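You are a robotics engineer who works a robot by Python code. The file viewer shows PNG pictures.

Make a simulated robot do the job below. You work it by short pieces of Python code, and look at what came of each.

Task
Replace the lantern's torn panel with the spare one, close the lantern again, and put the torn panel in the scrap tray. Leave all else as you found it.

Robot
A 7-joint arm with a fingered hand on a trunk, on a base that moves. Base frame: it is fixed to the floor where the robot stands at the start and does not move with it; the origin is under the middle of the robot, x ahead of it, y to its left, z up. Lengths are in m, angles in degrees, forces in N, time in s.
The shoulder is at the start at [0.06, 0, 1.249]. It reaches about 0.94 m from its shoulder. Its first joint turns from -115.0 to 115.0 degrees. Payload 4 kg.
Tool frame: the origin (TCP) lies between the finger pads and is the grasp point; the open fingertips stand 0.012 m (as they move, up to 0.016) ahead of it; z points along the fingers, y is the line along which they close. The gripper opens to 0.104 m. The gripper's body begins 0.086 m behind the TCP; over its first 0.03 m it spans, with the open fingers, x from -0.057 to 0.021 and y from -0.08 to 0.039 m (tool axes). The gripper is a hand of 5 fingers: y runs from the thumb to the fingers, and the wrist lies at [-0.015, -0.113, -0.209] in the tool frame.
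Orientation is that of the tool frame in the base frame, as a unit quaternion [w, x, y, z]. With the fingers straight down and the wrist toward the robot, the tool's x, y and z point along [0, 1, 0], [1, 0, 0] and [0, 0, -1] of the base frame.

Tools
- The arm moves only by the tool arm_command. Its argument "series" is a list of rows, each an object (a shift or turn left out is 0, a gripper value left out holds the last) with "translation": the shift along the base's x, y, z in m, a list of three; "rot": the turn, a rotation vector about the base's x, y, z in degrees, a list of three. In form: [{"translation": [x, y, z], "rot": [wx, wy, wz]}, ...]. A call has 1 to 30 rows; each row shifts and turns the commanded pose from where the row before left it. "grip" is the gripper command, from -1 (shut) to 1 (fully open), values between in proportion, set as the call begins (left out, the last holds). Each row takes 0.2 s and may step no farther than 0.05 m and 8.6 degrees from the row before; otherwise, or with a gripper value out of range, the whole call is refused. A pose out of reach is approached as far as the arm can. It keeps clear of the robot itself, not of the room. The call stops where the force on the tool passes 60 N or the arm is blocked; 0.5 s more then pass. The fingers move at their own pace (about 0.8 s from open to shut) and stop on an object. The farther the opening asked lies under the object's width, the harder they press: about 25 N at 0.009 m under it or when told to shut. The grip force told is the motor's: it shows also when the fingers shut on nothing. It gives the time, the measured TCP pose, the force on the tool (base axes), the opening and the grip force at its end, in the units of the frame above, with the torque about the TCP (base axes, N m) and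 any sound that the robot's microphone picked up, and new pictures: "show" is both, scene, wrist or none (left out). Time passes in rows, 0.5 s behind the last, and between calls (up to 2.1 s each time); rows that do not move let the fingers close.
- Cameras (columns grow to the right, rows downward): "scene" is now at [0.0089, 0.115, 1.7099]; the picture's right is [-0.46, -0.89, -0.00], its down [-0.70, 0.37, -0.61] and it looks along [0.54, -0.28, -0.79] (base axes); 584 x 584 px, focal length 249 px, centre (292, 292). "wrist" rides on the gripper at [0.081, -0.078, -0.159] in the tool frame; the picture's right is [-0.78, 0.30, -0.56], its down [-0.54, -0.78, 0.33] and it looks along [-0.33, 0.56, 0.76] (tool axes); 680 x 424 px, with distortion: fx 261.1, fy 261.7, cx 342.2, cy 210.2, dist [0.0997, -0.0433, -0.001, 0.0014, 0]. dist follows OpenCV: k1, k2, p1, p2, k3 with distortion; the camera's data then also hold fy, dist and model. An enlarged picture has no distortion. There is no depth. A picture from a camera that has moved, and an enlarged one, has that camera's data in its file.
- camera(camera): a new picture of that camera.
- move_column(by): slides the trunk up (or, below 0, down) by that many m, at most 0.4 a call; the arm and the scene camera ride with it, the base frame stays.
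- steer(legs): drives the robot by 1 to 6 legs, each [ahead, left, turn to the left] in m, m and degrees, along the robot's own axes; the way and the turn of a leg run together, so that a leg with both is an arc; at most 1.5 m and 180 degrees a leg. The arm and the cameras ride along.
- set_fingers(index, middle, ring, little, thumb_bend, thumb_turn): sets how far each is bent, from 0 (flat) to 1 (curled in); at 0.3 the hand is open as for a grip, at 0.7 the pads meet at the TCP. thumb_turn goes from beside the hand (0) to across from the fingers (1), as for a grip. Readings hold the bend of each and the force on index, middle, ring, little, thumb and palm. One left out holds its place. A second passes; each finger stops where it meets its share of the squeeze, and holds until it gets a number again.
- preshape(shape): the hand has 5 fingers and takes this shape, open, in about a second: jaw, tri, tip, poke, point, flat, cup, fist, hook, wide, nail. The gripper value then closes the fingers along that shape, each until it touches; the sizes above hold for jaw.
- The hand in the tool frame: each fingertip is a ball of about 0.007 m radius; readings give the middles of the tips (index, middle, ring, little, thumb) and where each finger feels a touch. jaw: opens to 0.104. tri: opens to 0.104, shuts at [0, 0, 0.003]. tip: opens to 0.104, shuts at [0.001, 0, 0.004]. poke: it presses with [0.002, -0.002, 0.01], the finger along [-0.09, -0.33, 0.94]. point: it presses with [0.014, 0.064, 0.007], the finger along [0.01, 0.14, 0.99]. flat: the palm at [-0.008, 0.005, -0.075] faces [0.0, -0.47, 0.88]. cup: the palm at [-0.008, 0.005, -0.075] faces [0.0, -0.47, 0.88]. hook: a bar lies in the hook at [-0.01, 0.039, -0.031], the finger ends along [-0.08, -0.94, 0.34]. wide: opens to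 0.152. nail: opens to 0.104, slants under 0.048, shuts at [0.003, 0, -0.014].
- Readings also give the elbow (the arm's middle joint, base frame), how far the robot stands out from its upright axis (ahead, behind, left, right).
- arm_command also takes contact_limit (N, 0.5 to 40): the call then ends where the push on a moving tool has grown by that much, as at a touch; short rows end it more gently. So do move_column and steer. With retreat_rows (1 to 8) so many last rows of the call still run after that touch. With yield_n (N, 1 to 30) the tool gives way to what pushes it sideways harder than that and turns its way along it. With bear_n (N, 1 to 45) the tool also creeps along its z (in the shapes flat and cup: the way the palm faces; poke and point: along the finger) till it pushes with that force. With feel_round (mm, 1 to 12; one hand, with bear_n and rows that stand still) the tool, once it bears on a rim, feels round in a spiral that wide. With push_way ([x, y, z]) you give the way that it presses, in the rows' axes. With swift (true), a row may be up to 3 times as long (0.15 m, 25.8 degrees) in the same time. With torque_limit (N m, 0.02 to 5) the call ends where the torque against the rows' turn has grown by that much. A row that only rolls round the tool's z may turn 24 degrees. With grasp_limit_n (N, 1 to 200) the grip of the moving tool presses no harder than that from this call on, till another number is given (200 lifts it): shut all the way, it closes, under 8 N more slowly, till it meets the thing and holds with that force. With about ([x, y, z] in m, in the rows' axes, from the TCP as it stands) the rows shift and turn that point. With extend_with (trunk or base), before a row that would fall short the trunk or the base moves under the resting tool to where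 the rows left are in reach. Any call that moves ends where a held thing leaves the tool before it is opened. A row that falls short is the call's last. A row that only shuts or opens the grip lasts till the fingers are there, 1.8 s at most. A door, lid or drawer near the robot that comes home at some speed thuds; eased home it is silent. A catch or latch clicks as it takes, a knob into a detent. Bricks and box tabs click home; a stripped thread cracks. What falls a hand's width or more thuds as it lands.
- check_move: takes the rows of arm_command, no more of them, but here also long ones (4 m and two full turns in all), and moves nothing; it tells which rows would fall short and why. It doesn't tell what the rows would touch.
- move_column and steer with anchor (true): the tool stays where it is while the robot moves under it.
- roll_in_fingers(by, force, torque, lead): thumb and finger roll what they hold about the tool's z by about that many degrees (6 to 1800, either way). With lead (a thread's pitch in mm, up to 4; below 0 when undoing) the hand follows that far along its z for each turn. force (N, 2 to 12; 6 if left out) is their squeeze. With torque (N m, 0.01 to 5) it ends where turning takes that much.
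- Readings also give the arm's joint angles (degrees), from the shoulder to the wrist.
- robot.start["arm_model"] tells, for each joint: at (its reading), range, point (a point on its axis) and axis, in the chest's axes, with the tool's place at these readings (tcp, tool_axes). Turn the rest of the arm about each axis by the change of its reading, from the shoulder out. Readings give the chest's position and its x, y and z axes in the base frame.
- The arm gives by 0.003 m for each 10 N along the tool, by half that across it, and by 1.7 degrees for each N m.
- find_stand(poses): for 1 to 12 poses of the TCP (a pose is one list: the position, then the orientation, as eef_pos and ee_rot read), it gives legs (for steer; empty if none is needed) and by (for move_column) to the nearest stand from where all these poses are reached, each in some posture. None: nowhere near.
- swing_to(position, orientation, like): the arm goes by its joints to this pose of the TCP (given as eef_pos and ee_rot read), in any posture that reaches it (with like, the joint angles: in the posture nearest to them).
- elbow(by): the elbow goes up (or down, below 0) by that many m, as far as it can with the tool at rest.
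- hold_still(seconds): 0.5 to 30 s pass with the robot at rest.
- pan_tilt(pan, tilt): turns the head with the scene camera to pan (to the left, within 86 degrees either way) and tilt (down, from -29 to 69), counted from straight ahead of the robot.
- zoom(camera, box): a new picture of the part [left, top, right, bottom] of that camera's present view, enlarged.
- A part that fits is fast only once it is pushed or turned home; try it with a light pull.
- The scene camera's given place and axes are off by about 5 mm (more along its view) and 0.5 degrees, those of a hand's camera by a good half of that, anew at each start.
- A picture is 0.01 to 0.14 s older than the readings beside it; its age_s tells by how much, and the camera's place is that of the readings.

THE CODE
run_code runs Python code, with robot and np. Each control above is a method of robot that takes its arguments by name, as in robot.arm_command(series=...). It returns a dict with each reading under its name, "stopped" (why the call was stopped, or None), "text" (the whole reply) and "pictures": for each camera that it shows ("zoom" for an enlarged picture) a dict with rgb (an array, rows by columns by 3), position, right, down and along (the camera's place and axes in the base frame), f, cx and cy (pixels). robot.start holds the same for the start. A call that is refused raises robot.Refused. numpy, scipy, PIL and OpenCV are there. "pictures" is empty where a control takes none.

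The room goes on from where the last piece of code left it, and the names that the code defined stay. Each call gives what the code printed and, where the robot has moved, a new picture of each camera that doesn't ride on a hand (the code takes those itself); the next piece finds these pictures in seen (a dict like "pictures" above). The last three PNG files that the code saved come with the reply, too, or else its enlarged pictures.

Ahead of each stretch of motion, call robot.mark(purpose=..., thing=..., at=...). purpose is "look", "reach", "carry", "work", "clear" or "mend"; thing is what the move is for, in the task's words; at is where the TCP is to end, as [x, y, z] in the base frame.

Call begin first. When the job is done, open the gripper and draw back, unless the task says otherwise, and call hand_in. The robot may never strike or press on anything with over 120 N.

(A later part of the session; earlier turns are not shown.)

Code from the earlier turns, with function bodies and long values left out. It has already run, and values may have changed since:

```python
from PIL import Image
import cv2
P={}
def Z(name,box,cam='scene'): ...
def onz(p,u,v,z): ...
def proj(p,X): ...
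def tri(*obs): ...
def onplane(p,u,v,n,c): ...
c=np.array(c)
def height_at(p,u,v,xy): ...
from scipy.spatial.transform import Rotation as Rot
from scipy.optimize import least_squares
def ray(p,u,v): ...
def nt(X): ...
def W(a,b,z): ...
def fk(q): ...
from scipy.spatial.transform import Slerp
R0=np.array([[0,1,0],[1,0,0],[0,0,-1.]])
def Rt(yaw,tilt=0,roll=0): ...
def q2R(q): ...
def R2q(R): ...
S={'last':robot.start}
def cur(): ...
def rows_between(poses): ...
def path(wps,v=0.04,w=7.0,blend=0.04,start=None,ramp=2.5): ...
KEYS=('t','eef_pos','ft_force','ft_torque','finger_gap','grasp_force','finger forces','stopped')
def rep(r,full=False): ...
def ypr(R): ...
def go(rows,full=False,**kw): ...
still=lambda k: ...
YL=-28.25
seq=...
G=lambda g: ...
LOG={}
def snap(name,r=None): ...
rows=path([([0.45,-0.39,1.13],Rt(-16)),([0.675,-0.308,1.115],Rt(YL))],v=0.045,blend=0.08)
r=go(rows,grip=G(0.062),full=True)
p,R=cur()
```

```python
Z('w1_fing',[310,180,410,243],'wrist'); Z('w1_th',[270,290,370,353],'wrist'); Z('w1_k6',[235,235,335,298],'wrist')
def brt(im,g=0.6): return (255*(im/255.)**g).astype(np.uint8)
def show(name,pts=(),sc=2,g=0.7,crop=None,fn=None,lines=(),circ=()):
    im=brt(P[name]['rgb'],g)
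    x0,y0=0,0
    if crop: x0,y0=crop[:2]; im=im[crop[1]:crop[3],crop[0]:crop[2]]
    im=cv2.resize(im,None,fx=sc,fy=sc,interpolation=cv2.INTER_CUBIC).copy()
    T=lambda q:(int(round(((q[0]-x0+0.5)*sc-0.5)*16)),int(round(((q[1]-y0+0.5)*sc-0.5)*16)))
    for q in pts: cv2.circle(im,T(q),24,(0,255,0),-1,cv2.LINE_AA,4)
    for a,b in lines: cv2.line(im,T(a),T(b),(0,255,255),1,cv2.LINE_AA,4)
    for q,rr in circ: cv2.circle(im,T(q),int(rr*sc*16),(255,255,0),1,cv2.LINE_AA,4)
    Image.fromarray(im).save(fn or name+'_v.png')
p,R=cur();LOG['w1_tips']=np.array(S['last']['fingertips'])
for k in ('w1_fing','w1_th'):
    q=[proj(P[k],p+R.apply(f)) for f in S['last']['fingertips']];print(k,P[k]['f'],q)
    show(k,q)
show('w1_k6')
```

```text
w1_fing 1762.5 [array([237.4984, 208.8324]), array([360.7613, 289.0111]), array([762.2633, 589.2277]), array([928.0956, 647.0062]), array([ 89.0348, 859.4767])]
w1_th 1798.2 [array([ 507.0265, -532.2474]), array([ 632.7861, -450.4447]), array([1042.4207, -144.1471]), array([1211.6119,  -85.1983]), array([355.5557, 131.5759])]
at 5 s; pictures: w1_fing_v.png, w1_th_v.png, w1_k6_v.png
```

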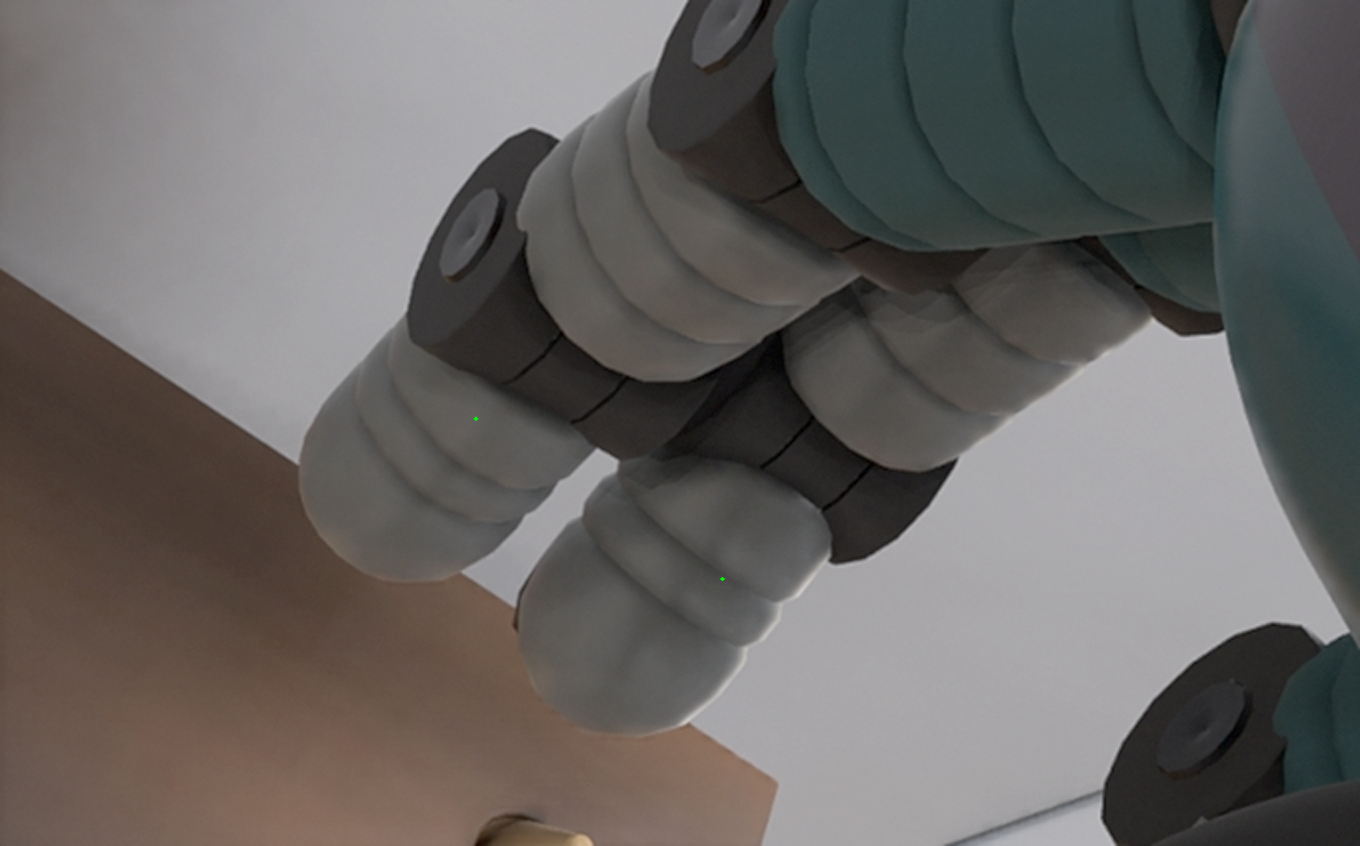

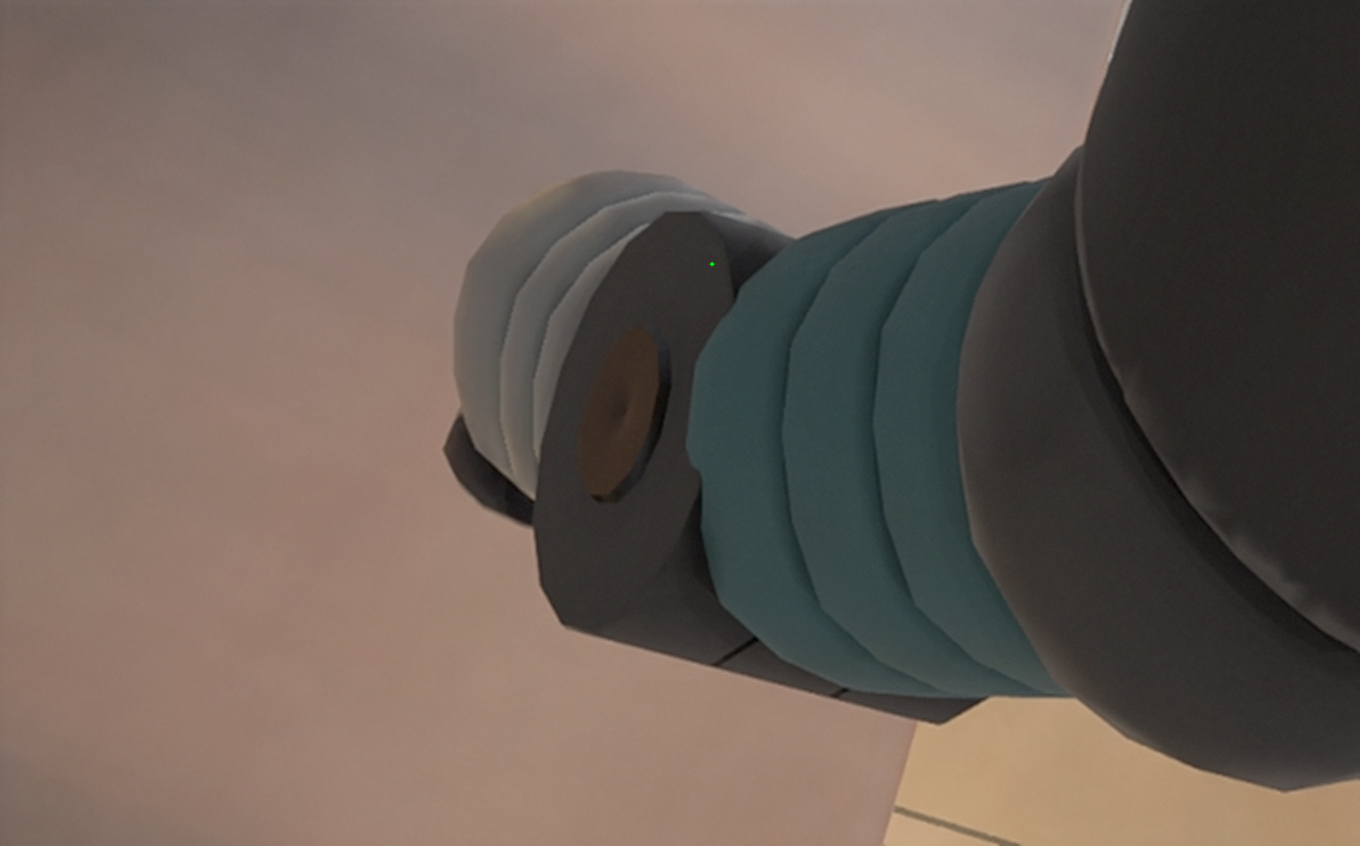

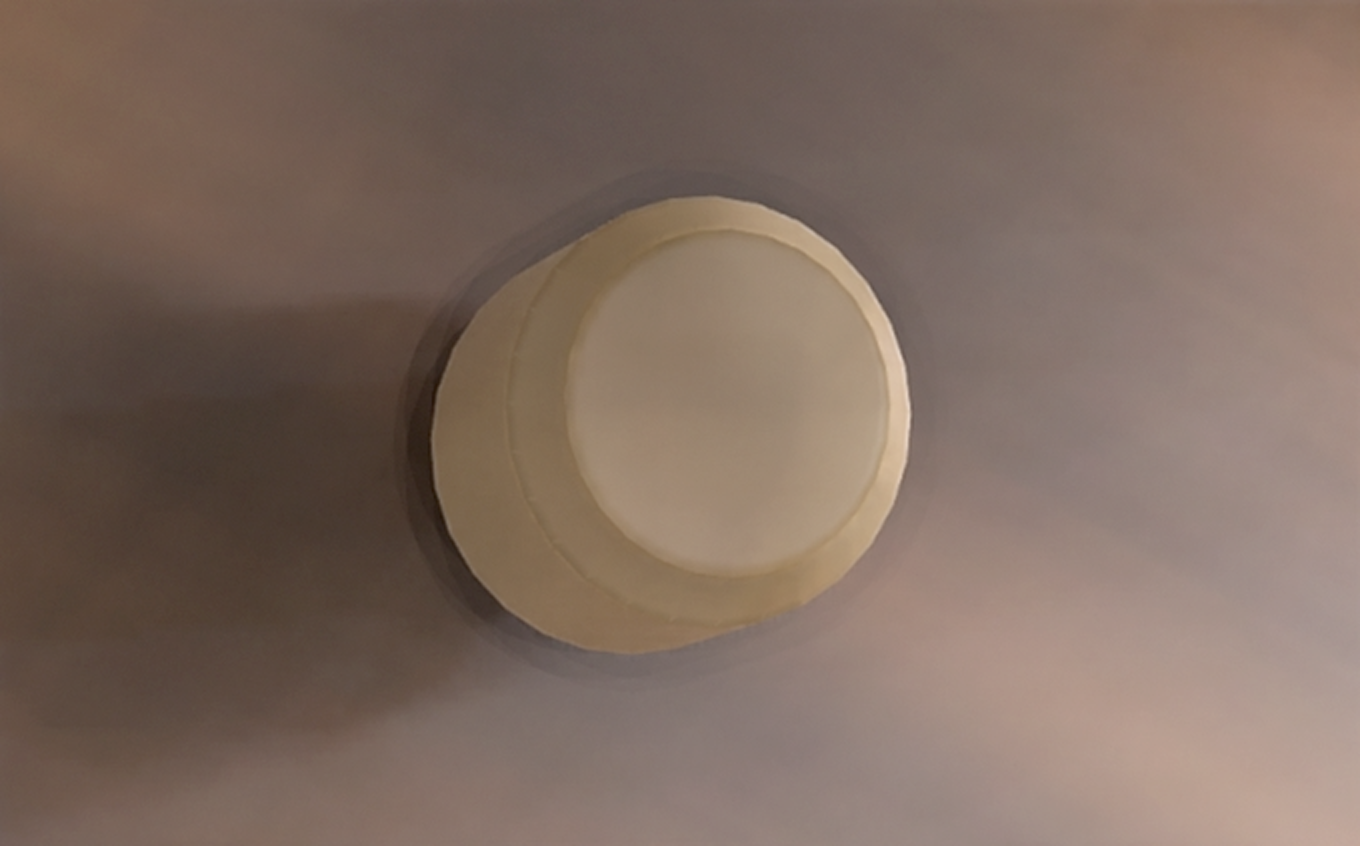

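```python
Z('w1_BL',[180,130,300,205],'wrist'); Z('w1_FL',[80,285,200,360],'wrist'); Z('w1_FR',[260,348,380,423],'wrist')
for k in ('w1_BL','w1_FL','w1_FR'): show(k)
```

```text
at 5 s; pictures: w1_BL_v.png, w1_FL_v.png, w1_FR_v.png
```

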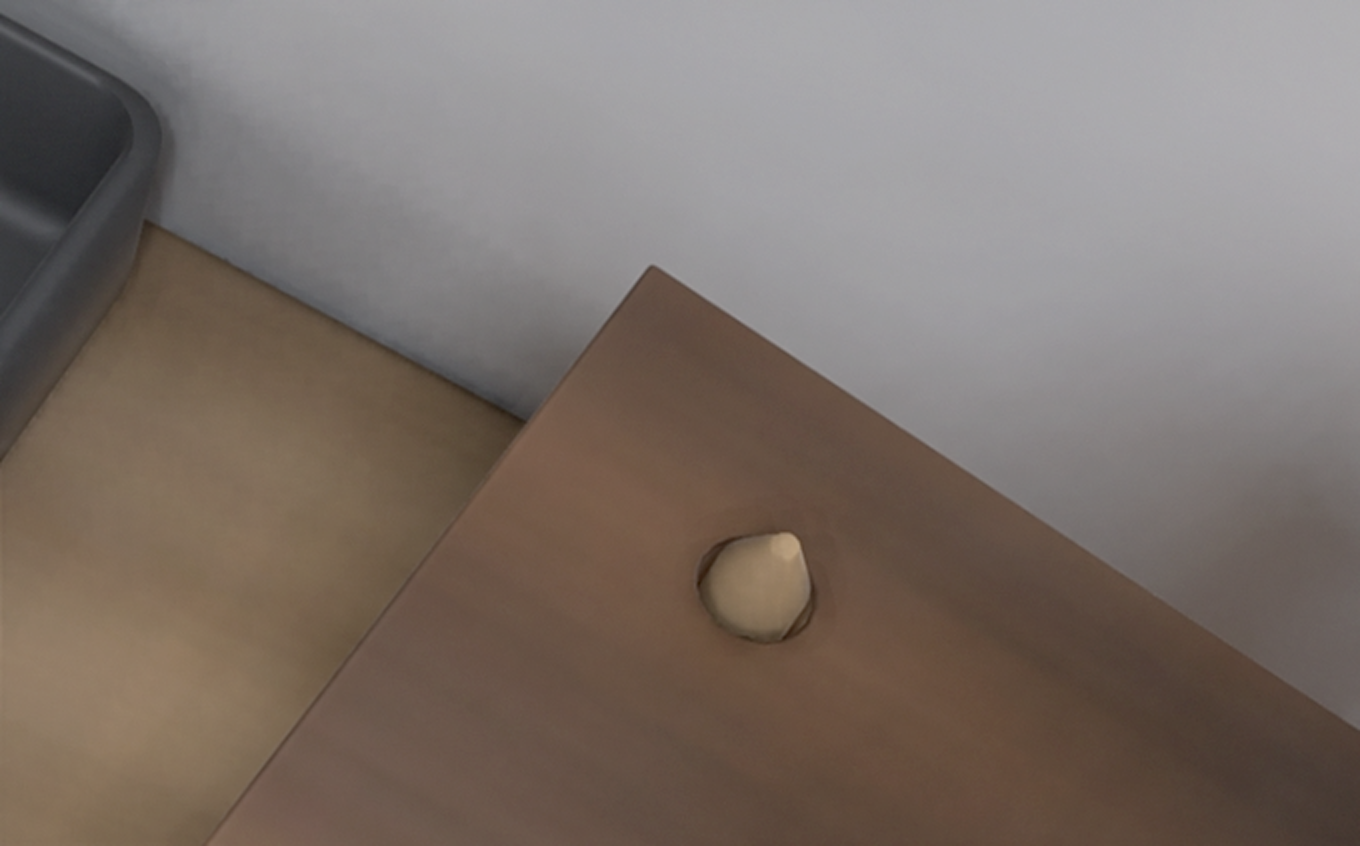

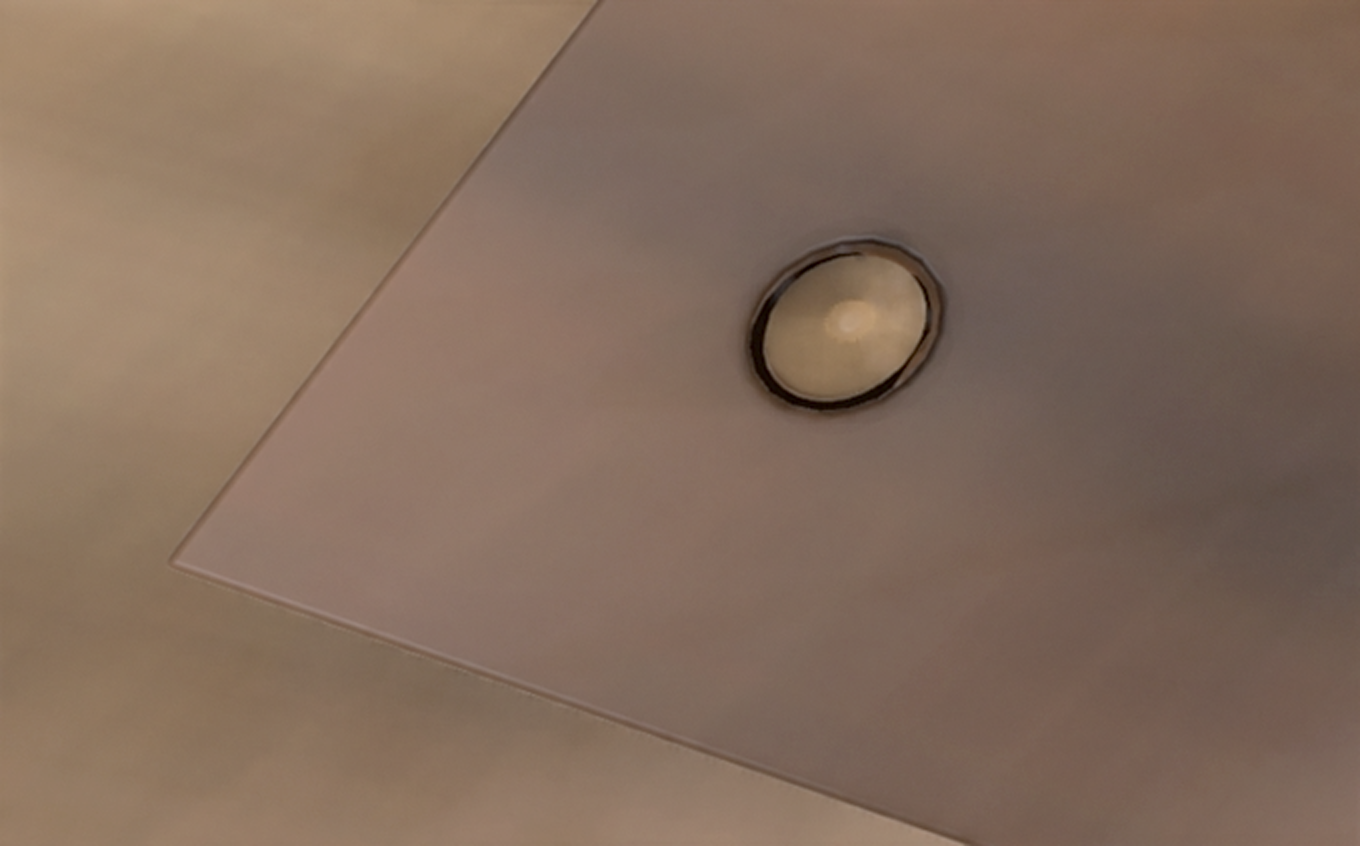

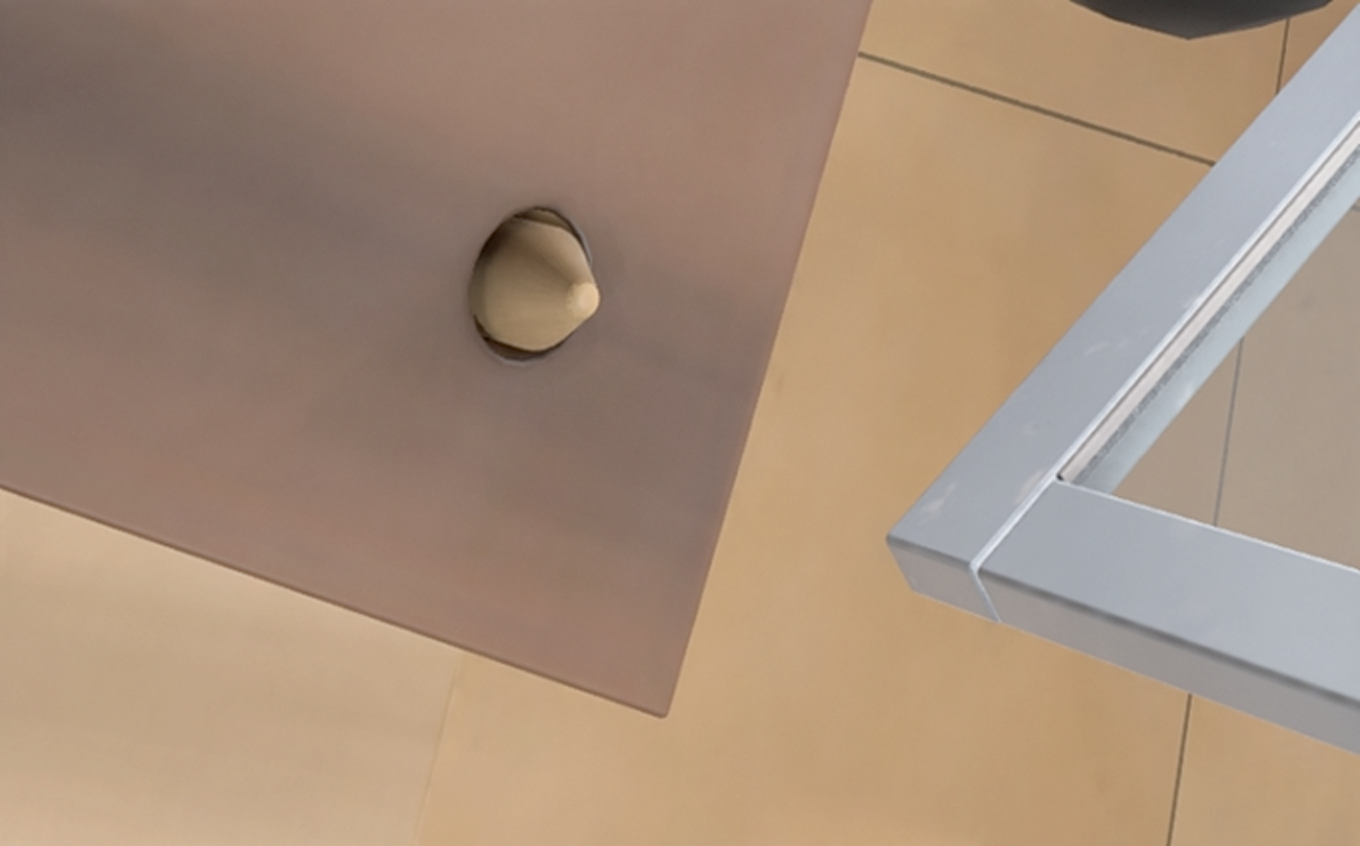

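```python
class BA:
    def __init__(s): s.par={};s.obs=[];s.views={}
    def add(s,k,v,sig=None): s.par[k]=[np.atleast_1d(np.array(v,float)),None if sig is None else (np.atleast_1d(np.array(v,float)),np.atleast_1d(np.array(sig,float)))]
    def V(s): return {k:(v[0] if len(v[0])>1 else v[0][0]) for k,v in s.par.items()}
    def cam(s,name,V):
        p=P[name];view=name.split('_')[0];kind='dw' if view.startswith('w') else 'ds'
        Rc=np.array([p['right'],p['down'],p['along']]).T;d=V[kind]+V.get('v_'+view,np.zeros(6))
        R2=Rc@Rot.from_rotvec(np.radians(d[3:])).as_matrix()
        q=dict(p);q['position']=np.array(p['position'])+Rc@d[:3];q['right'],q['down'],q['along']=R2.T
        return q
    def pt(s,name,uv,f,sig=1.0,tag=''):
        s._v(name);s.obs.append(('p',name,np.array(uv,float),f,sig,tag))
    def ln(s,name,uvs,f,sig=1.0,tag=''):
        s._v(name);s.obs.append(('l',name,np.array(uvs,float),f,sig,tag))
    def _v(s,name):
        view=name.split('_')[0]
        if 'v_'+view not in s.par: s.add('v_'+view,np.zeros(6),[.0004]*3+[.08]*3)
    def res(s,V,det=False):
        out=[];cams={}
        for kind,name,uv,f,sig,tag in s.obs:
            if name not in cams: cams[name]=s.cam(name,V)
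            cm=cams[name]
            if kind=='p': e=(proj(cm,f(V))-uv)
            else:
                A,B=f(V);a,b=proj(cm,A),proj(cm,B);d=(b-a)/np.linalg.norm(b-a);e=(uv-a)@np.array([-d[1],d[0]])
            if det and np.abs(e/sig).max()>det: print(name,tag,uv.ravel()[:4],e.round(1))
            out.append(e/sig)
        for k,(v,pr) in s.par.items():
            if pr is not None: out.append((np.atleast_1d(V[k])-pr[0])/pr[1])
        return np.concatenate(out)
    def solve(s,det=2):
        ks=list(s.par);ix=np.cumsum([0]+[len(s.par[k][0]) for k in ks])
        un=lambda x:{k:(x[a:b] if b-a>1 else x[a]) for k,a,b in zip(ks,ix[:-1],ix[1:])}
        x0=np.concatenate([s.par[k][0] for k in ks])
        r=least_squares(lambda x:s.res(un(x)),x0,x_scale='jac',loss='soft_l1',f_scale=2)
        for k,a,b in zip(ks,ix[:-1],ix[1:]): s.par[k][0]=r.x[a:b].copy()
        sd=np.sqrt(np.diag(np.linalg.pinv(r.jac.T@r.jac)));s.sd=un(sd)
        print('cost',r.cost,len(r.fun));s.res(s.V(),det)
    def pr(s,*ks):
        V=s.V()
        for k in ks or V: print(k,np.round(V[k],4),'+-',np.round(s.sd[k],4))
B=BA()
B.add('dw',np.zeros(6),[.003]*3+[.3]*3);B.add('ds',np.zeros(6),[.005,.005,.008]+[.5]*3)
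B.add('L',[0.678,-0.308,-28.25]);B.add('zr',1.016);B.add('a',0.094);B.add('b',0.0695);B.add('pin',0.011);B.add('kn',0.032);B.add('rt',0.008,0.002)
B.add('ab',0.094);B.add('zb',0.84);B.add('zt',0.811);B.add('Ro',[0,0,0],[.0004,.0004,.2])
def LP(V,f,l,z,key='L'):
    x,y,a=V[key];a=np.radians(a);return np.array([x+f*np.cos(a)-l*np.sin(a),y+f*np.sin(a)+l*np.cos(a),z])
def RP(V,f,l,z):
    o=V['Ro'];a=np.radians(o[2]);return LP(V,o[0]+f*np.cos(a)-l*np.sin(a),o[1]+f*np.sin(a)+l*np.cos(a),z)
SG=dict(BL=(1,1),BR=(1,-1),FR=(-1,-1),FL=(-1,1))
rc=lambda k,dz=0:(lambda V:RP(V,SG[k][0]*V['a'],SG[k][1]*V['a'],V['zr']-dz*V['rt']))
hc=lambda k:(lambda V:RP(V,SG[k][0]*V['b'],SG[k][1]*V['b'],V['zr']))
pc=lambda k:(lambda V:LP(V,SG[k][0]*V['b'],SG[k][1]*V['b'],V['zr']+V['pin']))
bc=lambda k,z:(lambda V:LP(V,SG[k][0]*V['ab'],SG[k][1]*V['ab'],V[z]))
for k,uv in dict(BL=(61,76),BR=(494,80),FR=(531,389),FL=(49,385)).items(): B.pt('a_roof',uv,rc(k),1.5,k)
B.pt('a_roof',(530,405),rc('FR',1),1.5);B.pt('a_roof',(51,401),rc('FL',1),1.5)
for k,uv in dict(BL=(118,114),BR=(441,116),FR=(464,344),FL=(112,341)).items(): B.pt('a_roof',uv,hc(k),2.5,k)
for k,uv in dict(BL=(118,95),BR=(444,97),FR=(467,325),FL=(113,322)).items(): B.pt('a_roof',uv,pc(k),2,k)
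kn=lambda V:RP(V,0,0,V['zr']+V['kn'])
B.pt('a_roof',(287,163),kn,2,'knob');B.pt('w1_k6',(728/2,403/2),kn,2,'knob')
h2=lambda u,v:(u/2,v/2)
B.pt('w1_BL',h2(653,263),rc('BL'),1);B.pt('w1_FL',h2(168,565),rc('FL'),1.5);B.pt('w1_FR',h2(667,718),rc('FR'),1);B.pt('w1_fing',h2(779,782),rc('BR'),1)
B.pt('w1_BL',h2(757,589),hc('BL'),1.5);B.pt('w1_FL',h2(846,325),hc('FL'),1.5);B.pt('w1_FR',h2(531,285),hc('FR'),1.5)
B.pt('w1_BL',h2(785,546),pc('BL'),1.5);B.pt('w1_FL',h2(850,321),pc('FL'),1.5);B.pt('w1_FR',h2(583,299),pc('FR'),1.5)
B.pt('a_lan',(394,432),bc('FR','zb'),1.5);B.pt('w0_lan',(228,294),bc('FR','zb'),1.5);B.pt('a_lan',(149,430),bc('FL','zb'),1.5);B.pt('w0_lan',(35,2),bc('FL','zb'),2)
B.pt('a_lan',(392,454),bc('FR','zt'),2);B.pt('w0_lan',(214,327),bc('FR','zt'),2);B.pt('a_lan',(151,452),bc('FL','zt'),2);B.pt('w0_lan',(28,47),bc('FL','zt'),2)
B.pt('w0_lan',(457,251),bc('BR','zb'),2);B.pt('w0_lan',(353,18),rc('FR',1),1.5);B.pt('w0_lan',(613,33),rc('BR',1),1.5);B.pt('w0_lan',(623,18),rc('BR'),1.5)
B.add('tFR',[0.295,-0.338]);B.add('tBR',[0.783,-0.54]);B.add('sash',[0.393,-0.663,0.544])
B.pt('a_cor',(413,323),lambda V:np.r_[V['tFR'],V['zt']],3);B.pt('w0_cor',(321,254),lambda V:np.r_[V['tFR'],V['zt']],4)
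B.pt('a_lan',(437,187),lambda V:np.r_[V['tBR'],V['zt']],2);B.pt('w0_lan',(582,327),lambda V:np.r_[V['tBR'],V['zt']],2)
del B.par['sash']
p1,R1=LOG['w1'];tips=LOG['w1_tips']
for nm,uv,i,sg in [('w1_fing',h2(415,466),0,5),('w1_fing',h2(634,622),1,5),('w1_th',h2(615,338),4,8)]:
    B.pt(nm,uv,(lambda X:(lambda V:X))(p1+R1.apply(tips[i])),sg,'tip')
B.solve(1.5);B.pr()
```

```text
cost 11.840783638888865 124
w1_fing tip [317. 311.] [9.5 2.2]
dw [ 0.0042 -0.0028  0.001   0.0005 -0.0435 -0.2488] +- [0.0007 0.0007 0.0018 0.1067 0.1057 0.1163]
ds [-0.0013 -0.0014 -0.0013 -0.1747 -0.267  -0.5629] +- [0.0029 0.0027 0.0033 0.16   0.1699 0.1521]
L [  0.6841  -0.3025 -27.5561] +- [0.0006 0.001  0.1463]
zr 1.0123 +- 0.0015
a 0.0943 +- 0.0003
b 0.0697 +- 0.0002
pin 0.0098 +- 0.0004
kn 0.0323 +- 0.0006
rt 0.0092 +- 0.0005
ab 0.0942 +- 0.0004
zb 0.8327 +- 0.0018
zt 0.804 +- 0.002
Ro [-0.     -0.0001 -0.017 ] +- [0.0002 0.0001 0.0766]
v_a [-0.     -0.     -0.     -0.0044 -0.0066 -0.0126] +- [0.0004 0.0004 0.0004 0.0792 0.0793 0.0797]
v_w1 [ 0.0001 -0.      0.0001  0.0197  0.0173 -0.069 ] +- [0.0004 0.0004 0.0004 0.0736 0.0737 0.0807]
v_w0 [-0.     -0.     -0.0001 -0.0197 -0.0204  0.0492] +- [0.0004 0.0004 0.0004 0.0737 0.073  0.0771]
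tFR [ 0.2993 -0.3387] +- [0.0013 0.0014]
tBR [ 0.8003 -0.5427] +- [0.0023 0.0019]
at 5 s; pictures: none, as the robot has not moved
```

```python
V=B.V()
CC=lambda name:B.cam(name,B.V())
print(height_at(CC('w1_k6'),708/2,410/2,V['L'][:2]),height_at(CC('w1_k6'),628/2,443/2,V['L'][:2]))
YL=-27.55
fw=np.array([np.cos(np.radians(YL)),np.sin(np.radians(YL)),0]);lf=np.array([-fw[1],fw[0],0])
KN=np.array([V['L'][0],V['L'][1],1.038])-0.001*fw
rows=path([(KN+[0,0,0.03],Rt(YL)),(KN,Rt(YL))],v=0.02,blend=0.02)
r=go(rows,grip=G(0.052),full=True)
snap('w2');LOG['w2_tips']=np.array(r['fingertips'])
Z('w2_k',[280,190,420,330],'wrist');show('w2_k')
```

```text
[ 0.6841 -0.3025  1.0414] [ 0.6842 -0.3025  1.0267]
t: 6.9
eef_pos: [0.6858, -0.2998, 1.0378]
ee_rot: [0.001, 0.855, 0.518, -0.003]
ft_force: [-0.4, -0.6, -0.4]
ft_torque: [-0.01, -0.02, -0.05]
finger_gap: 0.0513
grasp_force: 0.1
shape: tri
bend: [0.5, 0.5, 0.95, 0.96, 0.5, 1.0]
finger forces: [0.1, 0.1, 0.1, 0.1, 0.0, 0.1]
fingertips: [[0.0095, 0.0329, 0.0038], [-0.009, 0.033, 0.0048], [-0.0248, -0.0065, -0.0539], [-0.0371, -0.0077, -0.0613], [-0.0004, -0.034, 0.0024]]
joint angles: [17.9, 56.6, -15.8, 68.9, 29.3, 20.3, -19.2]
elbow: [0.339, -0.0879, 1.4414]
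joints allow a turn about the tool's z of: [90.0, -80.0]
trunk travel left (down, up): [-0.829, 0.161]
robot x, y, heading: [-0.0011, 0.003, -0.0]
stands out: [0.744, 0.276, 0.276, 0.366]
chest position: [0.0023, 0.0001, 1.2482]
chest axes: [[1.0, 0.0, -0.002], [0.0, 1.0, 0.0002], [0.002, -0.0002, 1.0]]
head pan, tilt: [-27.5, 52.1]
at 7 s; pictures: scene, w2.png, w2_k_v.png
```

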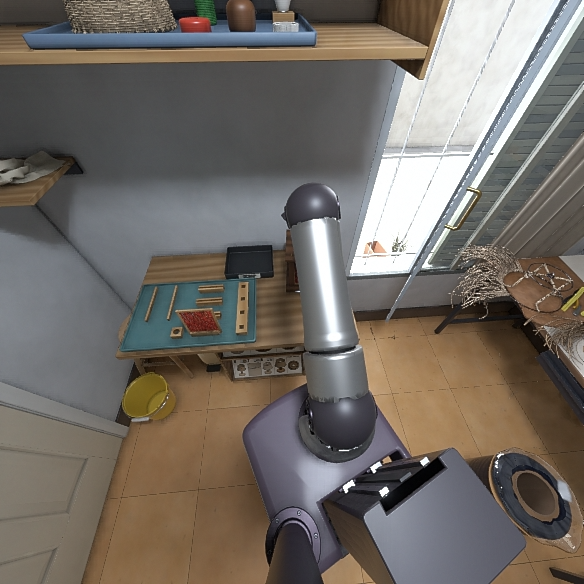

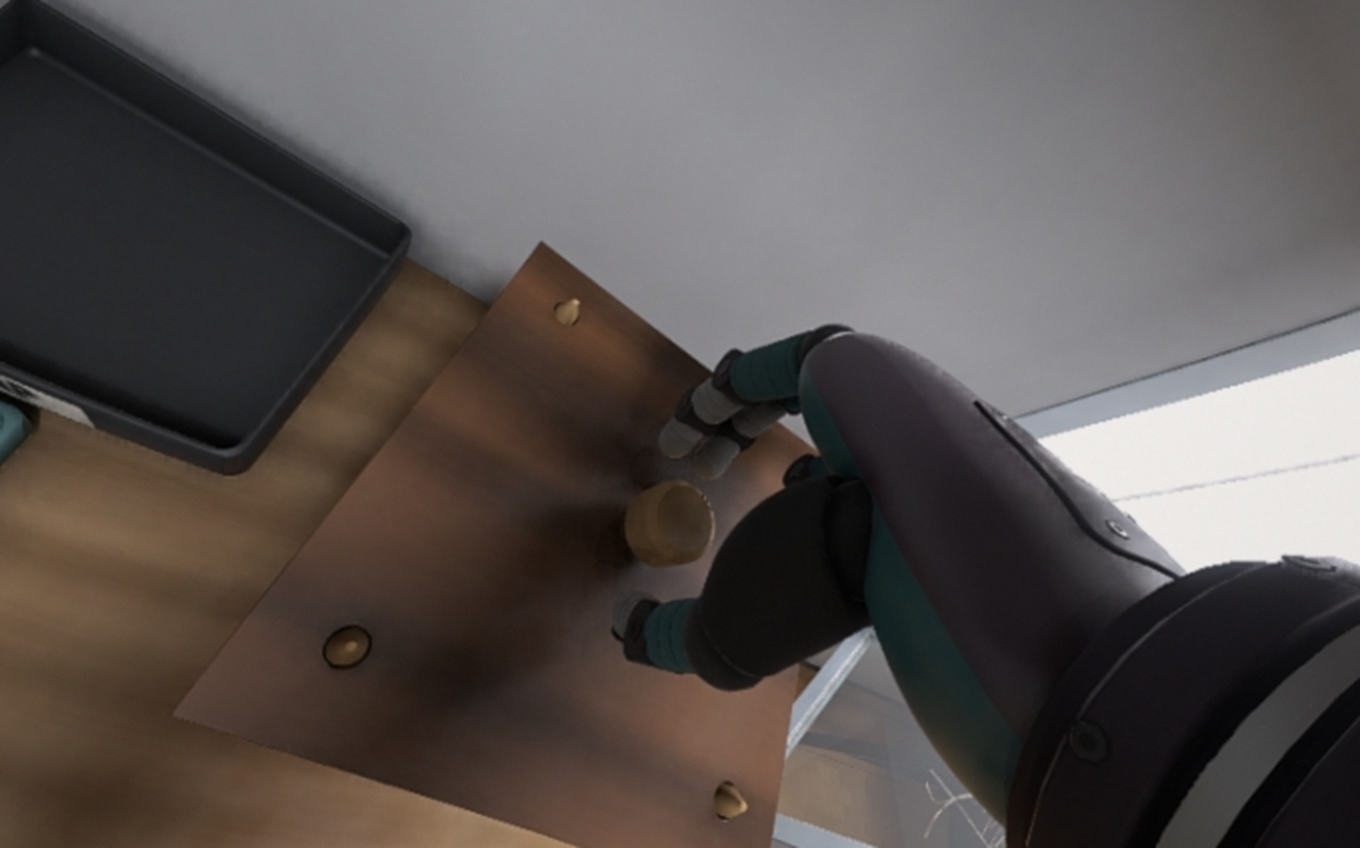

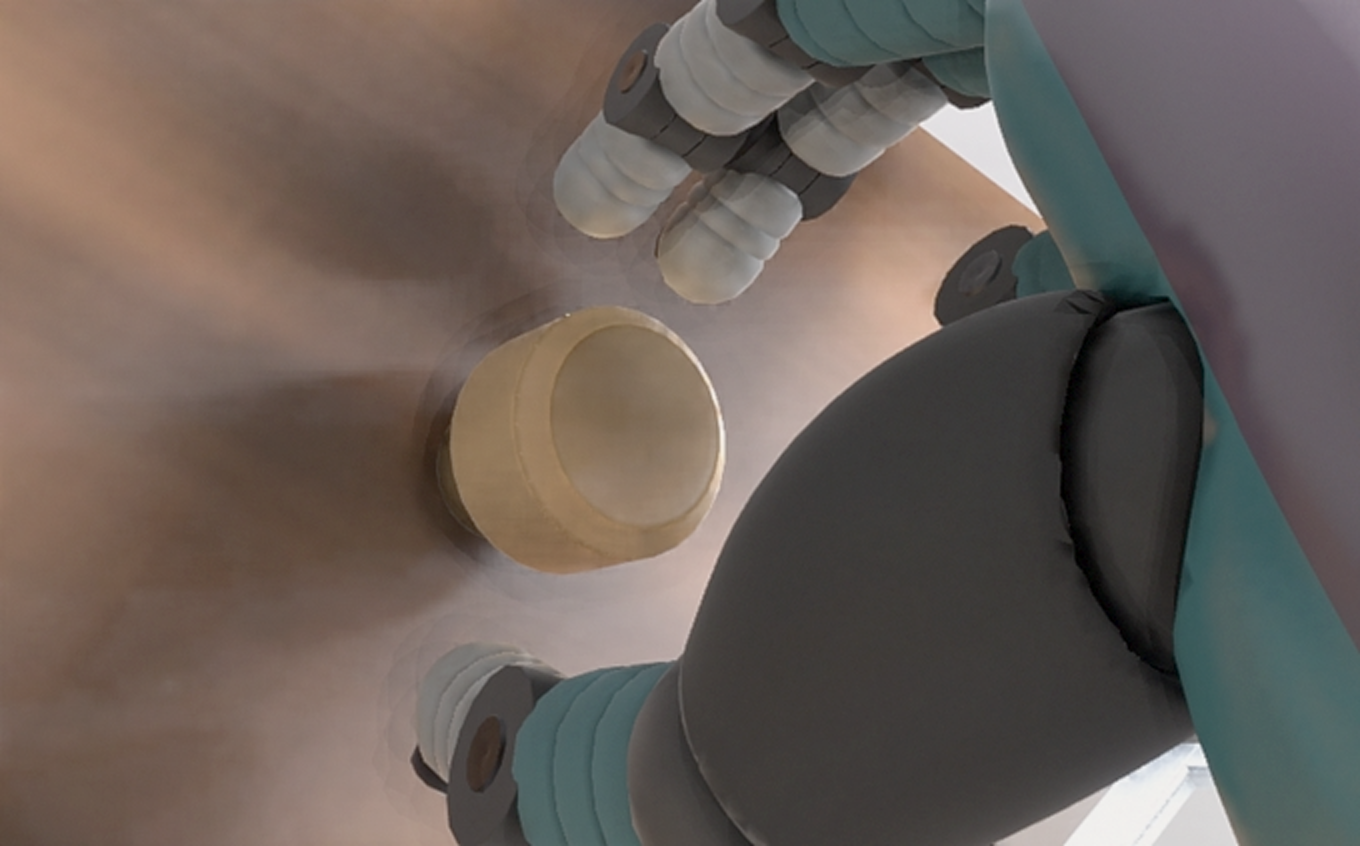

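```python
Z('w2_BL',[220,105,340,180],'wrist'); Z('w2_FL',[75,295,195,370],'wrist'); Z('w2_FR',[300,348,420,423],'wrist')
for k in ('w2_BL','w2_FL','w2_FR'):
    cm=CC(k);V=B.V()
    show(k,[proj(cm,f(q)(V))-0.5 for f in (rc,hc,pc) for q in SG])
```

```text
at 7 s; pictures: w2_BL_v.png, w2_FL_v.png, w2_FR_v.png
```

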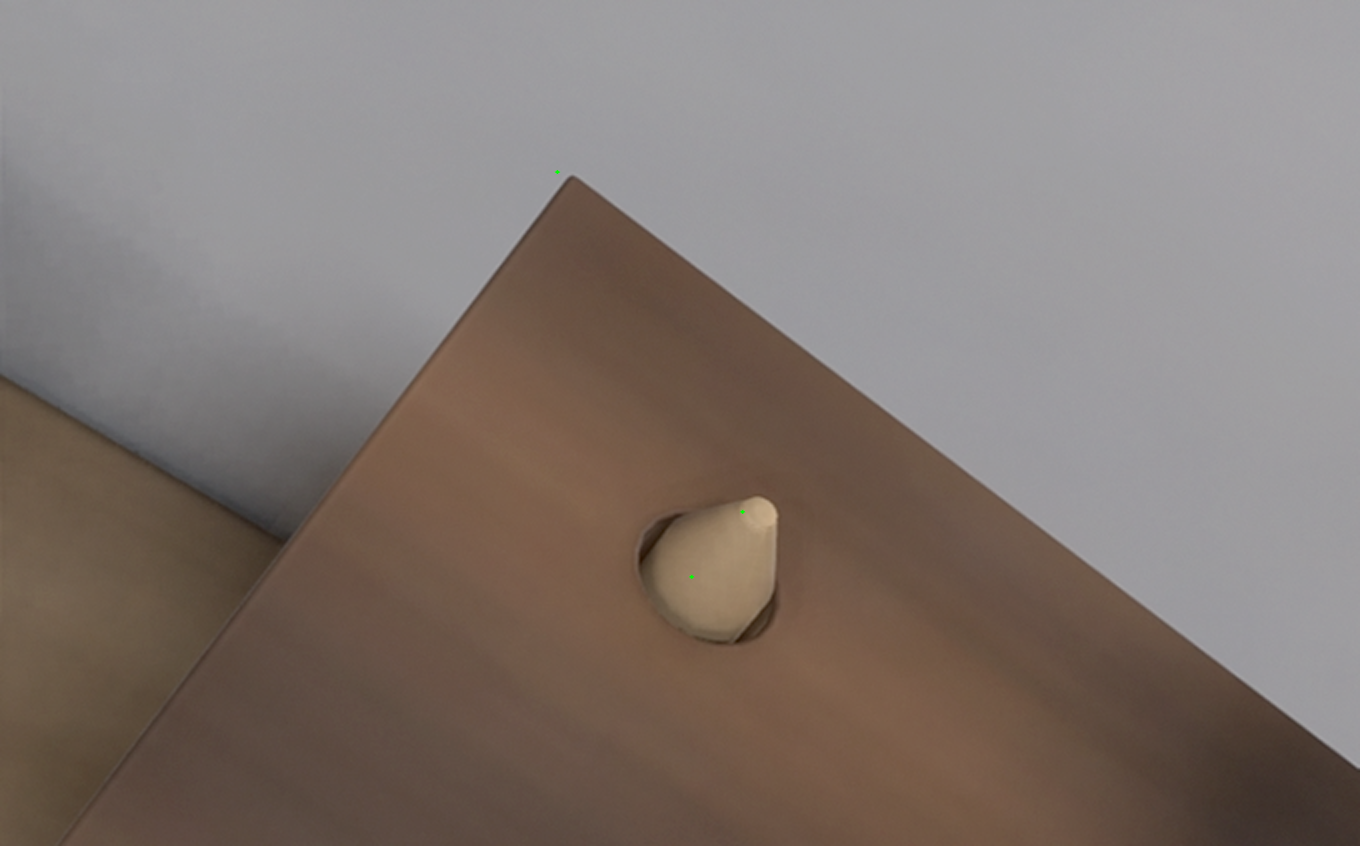

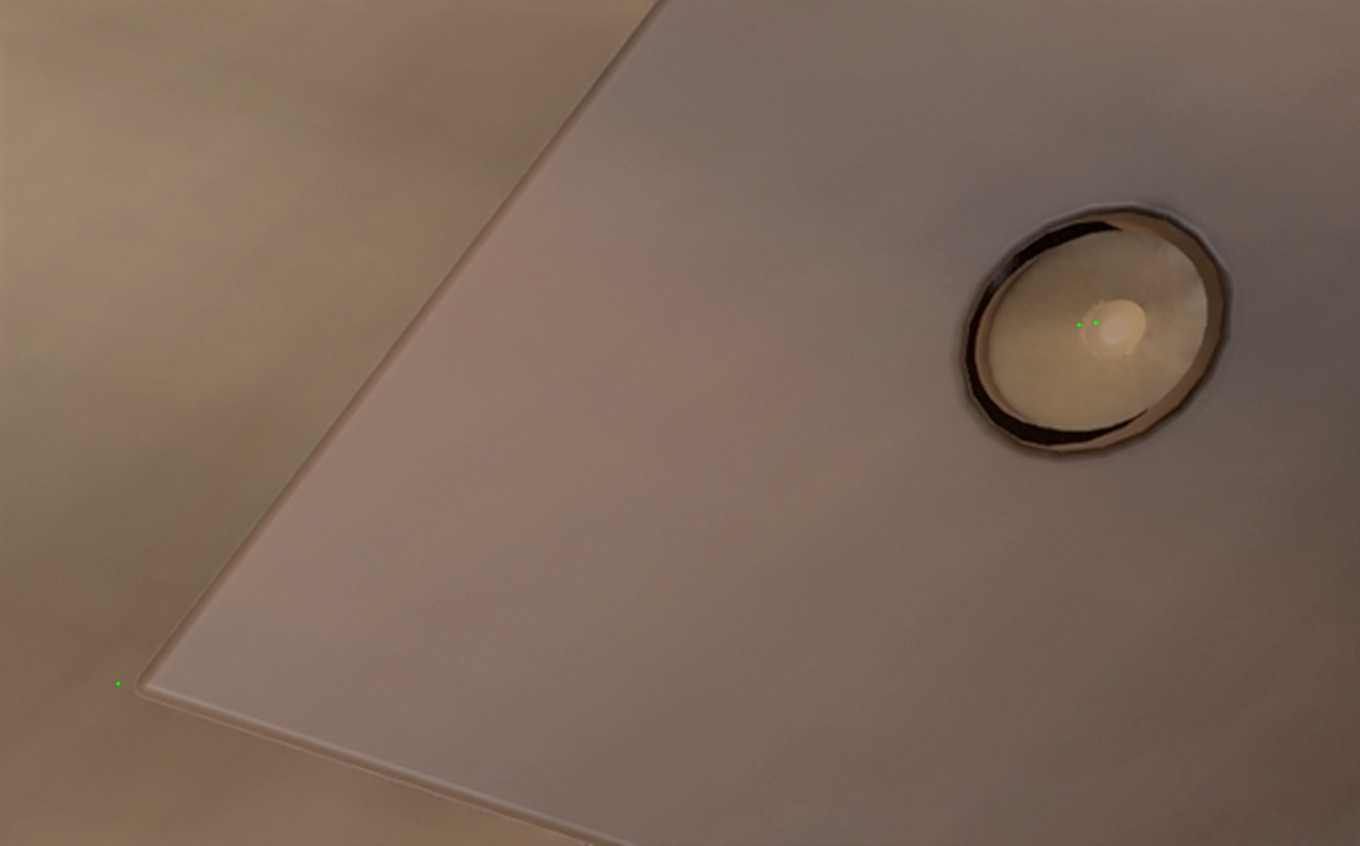

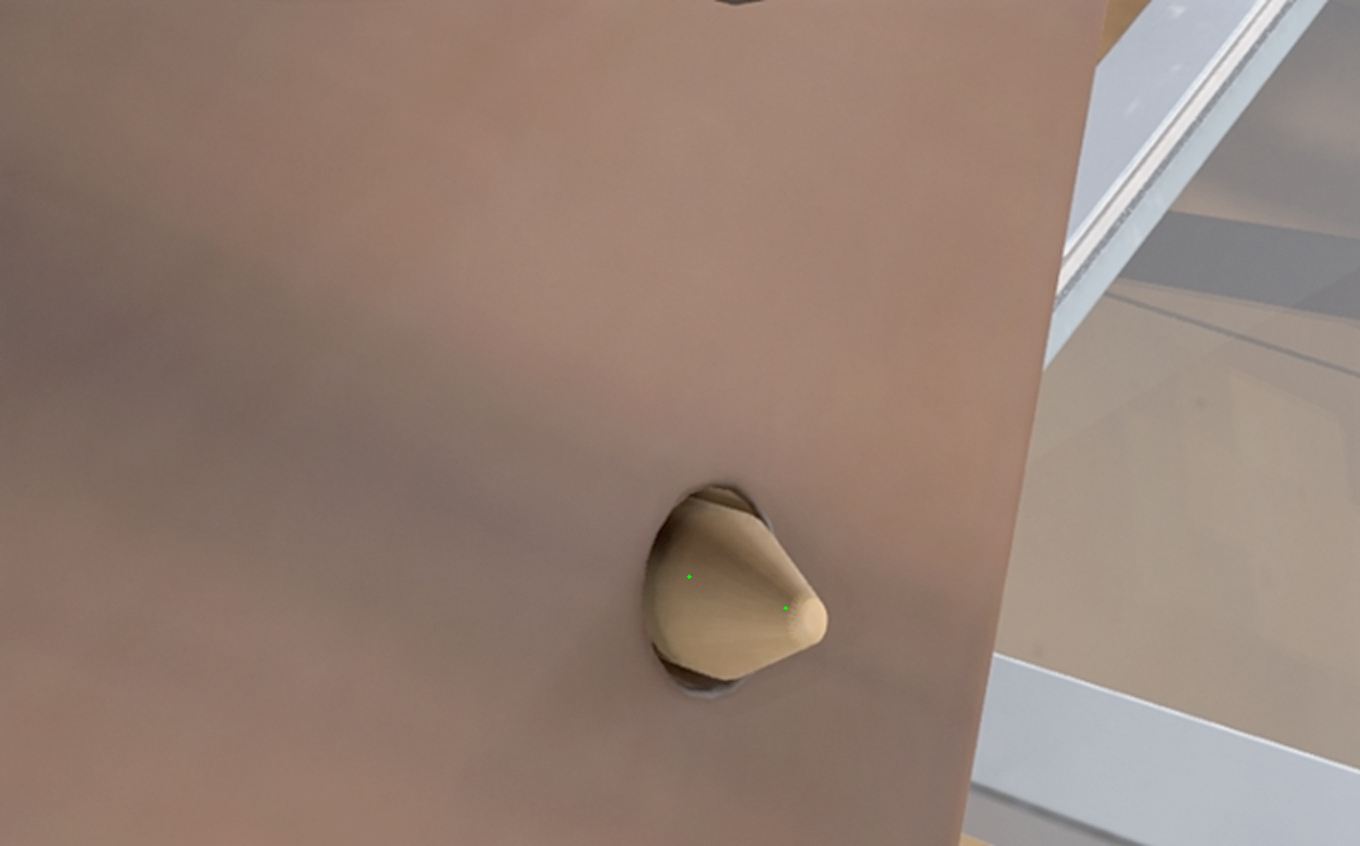

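```python
B.pt('w2_BL',h2(572,174),rc('BL'),1);B.pt('w2_FL',h2(135,692),rc('FL'),1.5)
B.pt('w2_BL',h2(706,578),hc('BL'),1.5);B.pt('w2_FL',h2(1095,330),hc('FL'),1.5);B.pt('w2_FR',h2(711,592),hc('FR'),1.5)
B.pt('w2_BL',h2(760,512),pc('BL'),1.2);B.pt('w2_FL',h2(1120,326),pc('FL'),1.5);B.pt('w2_FR',h2(809,620),pc('FR'),1.2)
B.pt('w2_k',h2(636,425),kn,1.2,'knob')
B.ln('w2_FR',[h2(1107,0),h2(961,840)],lambda V:(rc('FR')(V),rc('BR')(V)),1.2)
B.ln('w2_BL',[h2(1358,768)],lambda V:(rc('BL')(V),rc('BR')(V)),1.2)
p2,R2=LOG['w2'];tips=LOG['w2_tips']
for nm,uv,i,sg in [('w2_k',h2(604,188),0,2.5),('w2_k',h2(709,253),1,2.5),('w2_k',h2(486,713),4,4)]:
    B.pt(nm,uv,(lambda X:(lambda V:X))(p2+R2.apply(tips[i])),sg,'tip')
B.solve(1.5);B.pr('dw','ds','L','zr','zt','zb','kn','Ro','v_w1','v_w2','a','b')
V=B.V();print('knob in tool',R2.inv().apply(kn(V)-p2),ypr(R2))
```

```text
cost 25.75583441370926 157
w1_fing tip [317. 311.] [16.6  6.5]
w2_k tip [302.  94.] [-4.  -5.8]
w2_k tip [354.5 126.5] [-4.6 -1.4]
dw [ 0.0028 -0.0033  0.0011  0.039  -0.0584 -0.1495] +- [0.0006 0.0006 0.0016 0.09   0.0929 0.1011]
ds [-0.003  -0.0014 -0.0012 -0.1691 -0.2512 -0.4999] +- [0.003  0.0027 0.0031 0.1601 0.1706 0.1465]
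L [  0.6849  -0.3016 -27.6598] +- [0.0004 0.0009 0.1272]
zr 1.0122 +- 0.0014
zt 0.804 +- 0.0018
zb 0.8327 +- 0.0016
kn 0.0326 +- 0.0004
Ro [-0.0001  0.      0.0026] +- [0.0001 0.0001 0.0519]
v_w1 [ 0.0006  0.     -0.0002 -0.0114  0.0409 -0.0643] +- [0.0004 0.0003 0.0003 0.0631 0.0691 0.0635]
v_w2 [-0.0006 -0.      0.0003  0.043  -0.0556  0.0011] +- [0.0004 0.0003 0.0003 0.0638 0.0742 0.0605]
a 0.0943 +- 0.0003
b 0.0697 +- 0.0002
knob in tool [-0.0021 -0.0001 -0.007 ] [-27.58  -0.08  -0.35]
at 7 s; pictures: none, as the robot has not moved
```

```python
YL=-27.65
fw=np.array([np.cos(np.radians(YL)),np.sin(np.radians(YL)),0]);lf=np.array([-fw[1],fw[0],0])
d=-0.0018*lf-0.001*fw
r=go([{'translation':list(map(float,d))}]+still(4),grip=-1,grasp_limit_n=20,full=True)
snap('w3');Z('w3_k',[280,190,420,330],'wrist');show('w3_k')
```

```text
t: 8.4
eef_pos: [0.683, -0.3019, 1.0371]
ee_rot: [0.001, 0.855, 0.518, -0.003]
ft_force: [-0.1, -0.8, -0.4]
mean force: [0.37, -0.26, 0.3]
ft_torque: [-0.04, -0.03, 0.02]
finger_gap: 0.0227
grasp_force: 14.2
shape: tri
bend: [0.62, 0.61, 0.96, 0.97, 0.61, 1.0]
finger forces: [5.0, 5.6, 0.0, 0.0, 9.7, 0.0]
fingertips: [[0.0089, 0.0181, 0.0039], [-0.0097, 0.0193, 0.004], [-0.0251, -0.0067, -0.0578], [-0.0358, -0.0087, -0.0626], [-0.0003, -0.0199, 0.0035]]
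touch: [[0.0065, 0.0135, 0.0043], [-0.0066, 0.0143, 0.0037], -, -, [0.0008, -0.0147, 0.003]]
joint angles: [18.1, 56.4, -15.7, 69.2, 29.3, 20.2, -19.5]
elbow: [0.3402, -0.0901, 1.4415]
joints allow a turn about the tool's z of: [90.0, -80.0]
trunk travel left (down, up): [-0.829, 0.161]
robot x, y, heading: [-0.0011, 0.003, -0.0]
stands out: [0.734, 0.276, 0.276, 0.367]
chest position: [0.0024, 0.0001, 1.2482]
chest axes: [[1.0, 0.0, -0.0021], [0.0, 1.0, 0.0003], [0.0021, -0.0003, 1.0]]
head pan, tilt: [-27.5, 52.1]
at 9 s; pictures: scene, w3.png, w3_k_v.png
```

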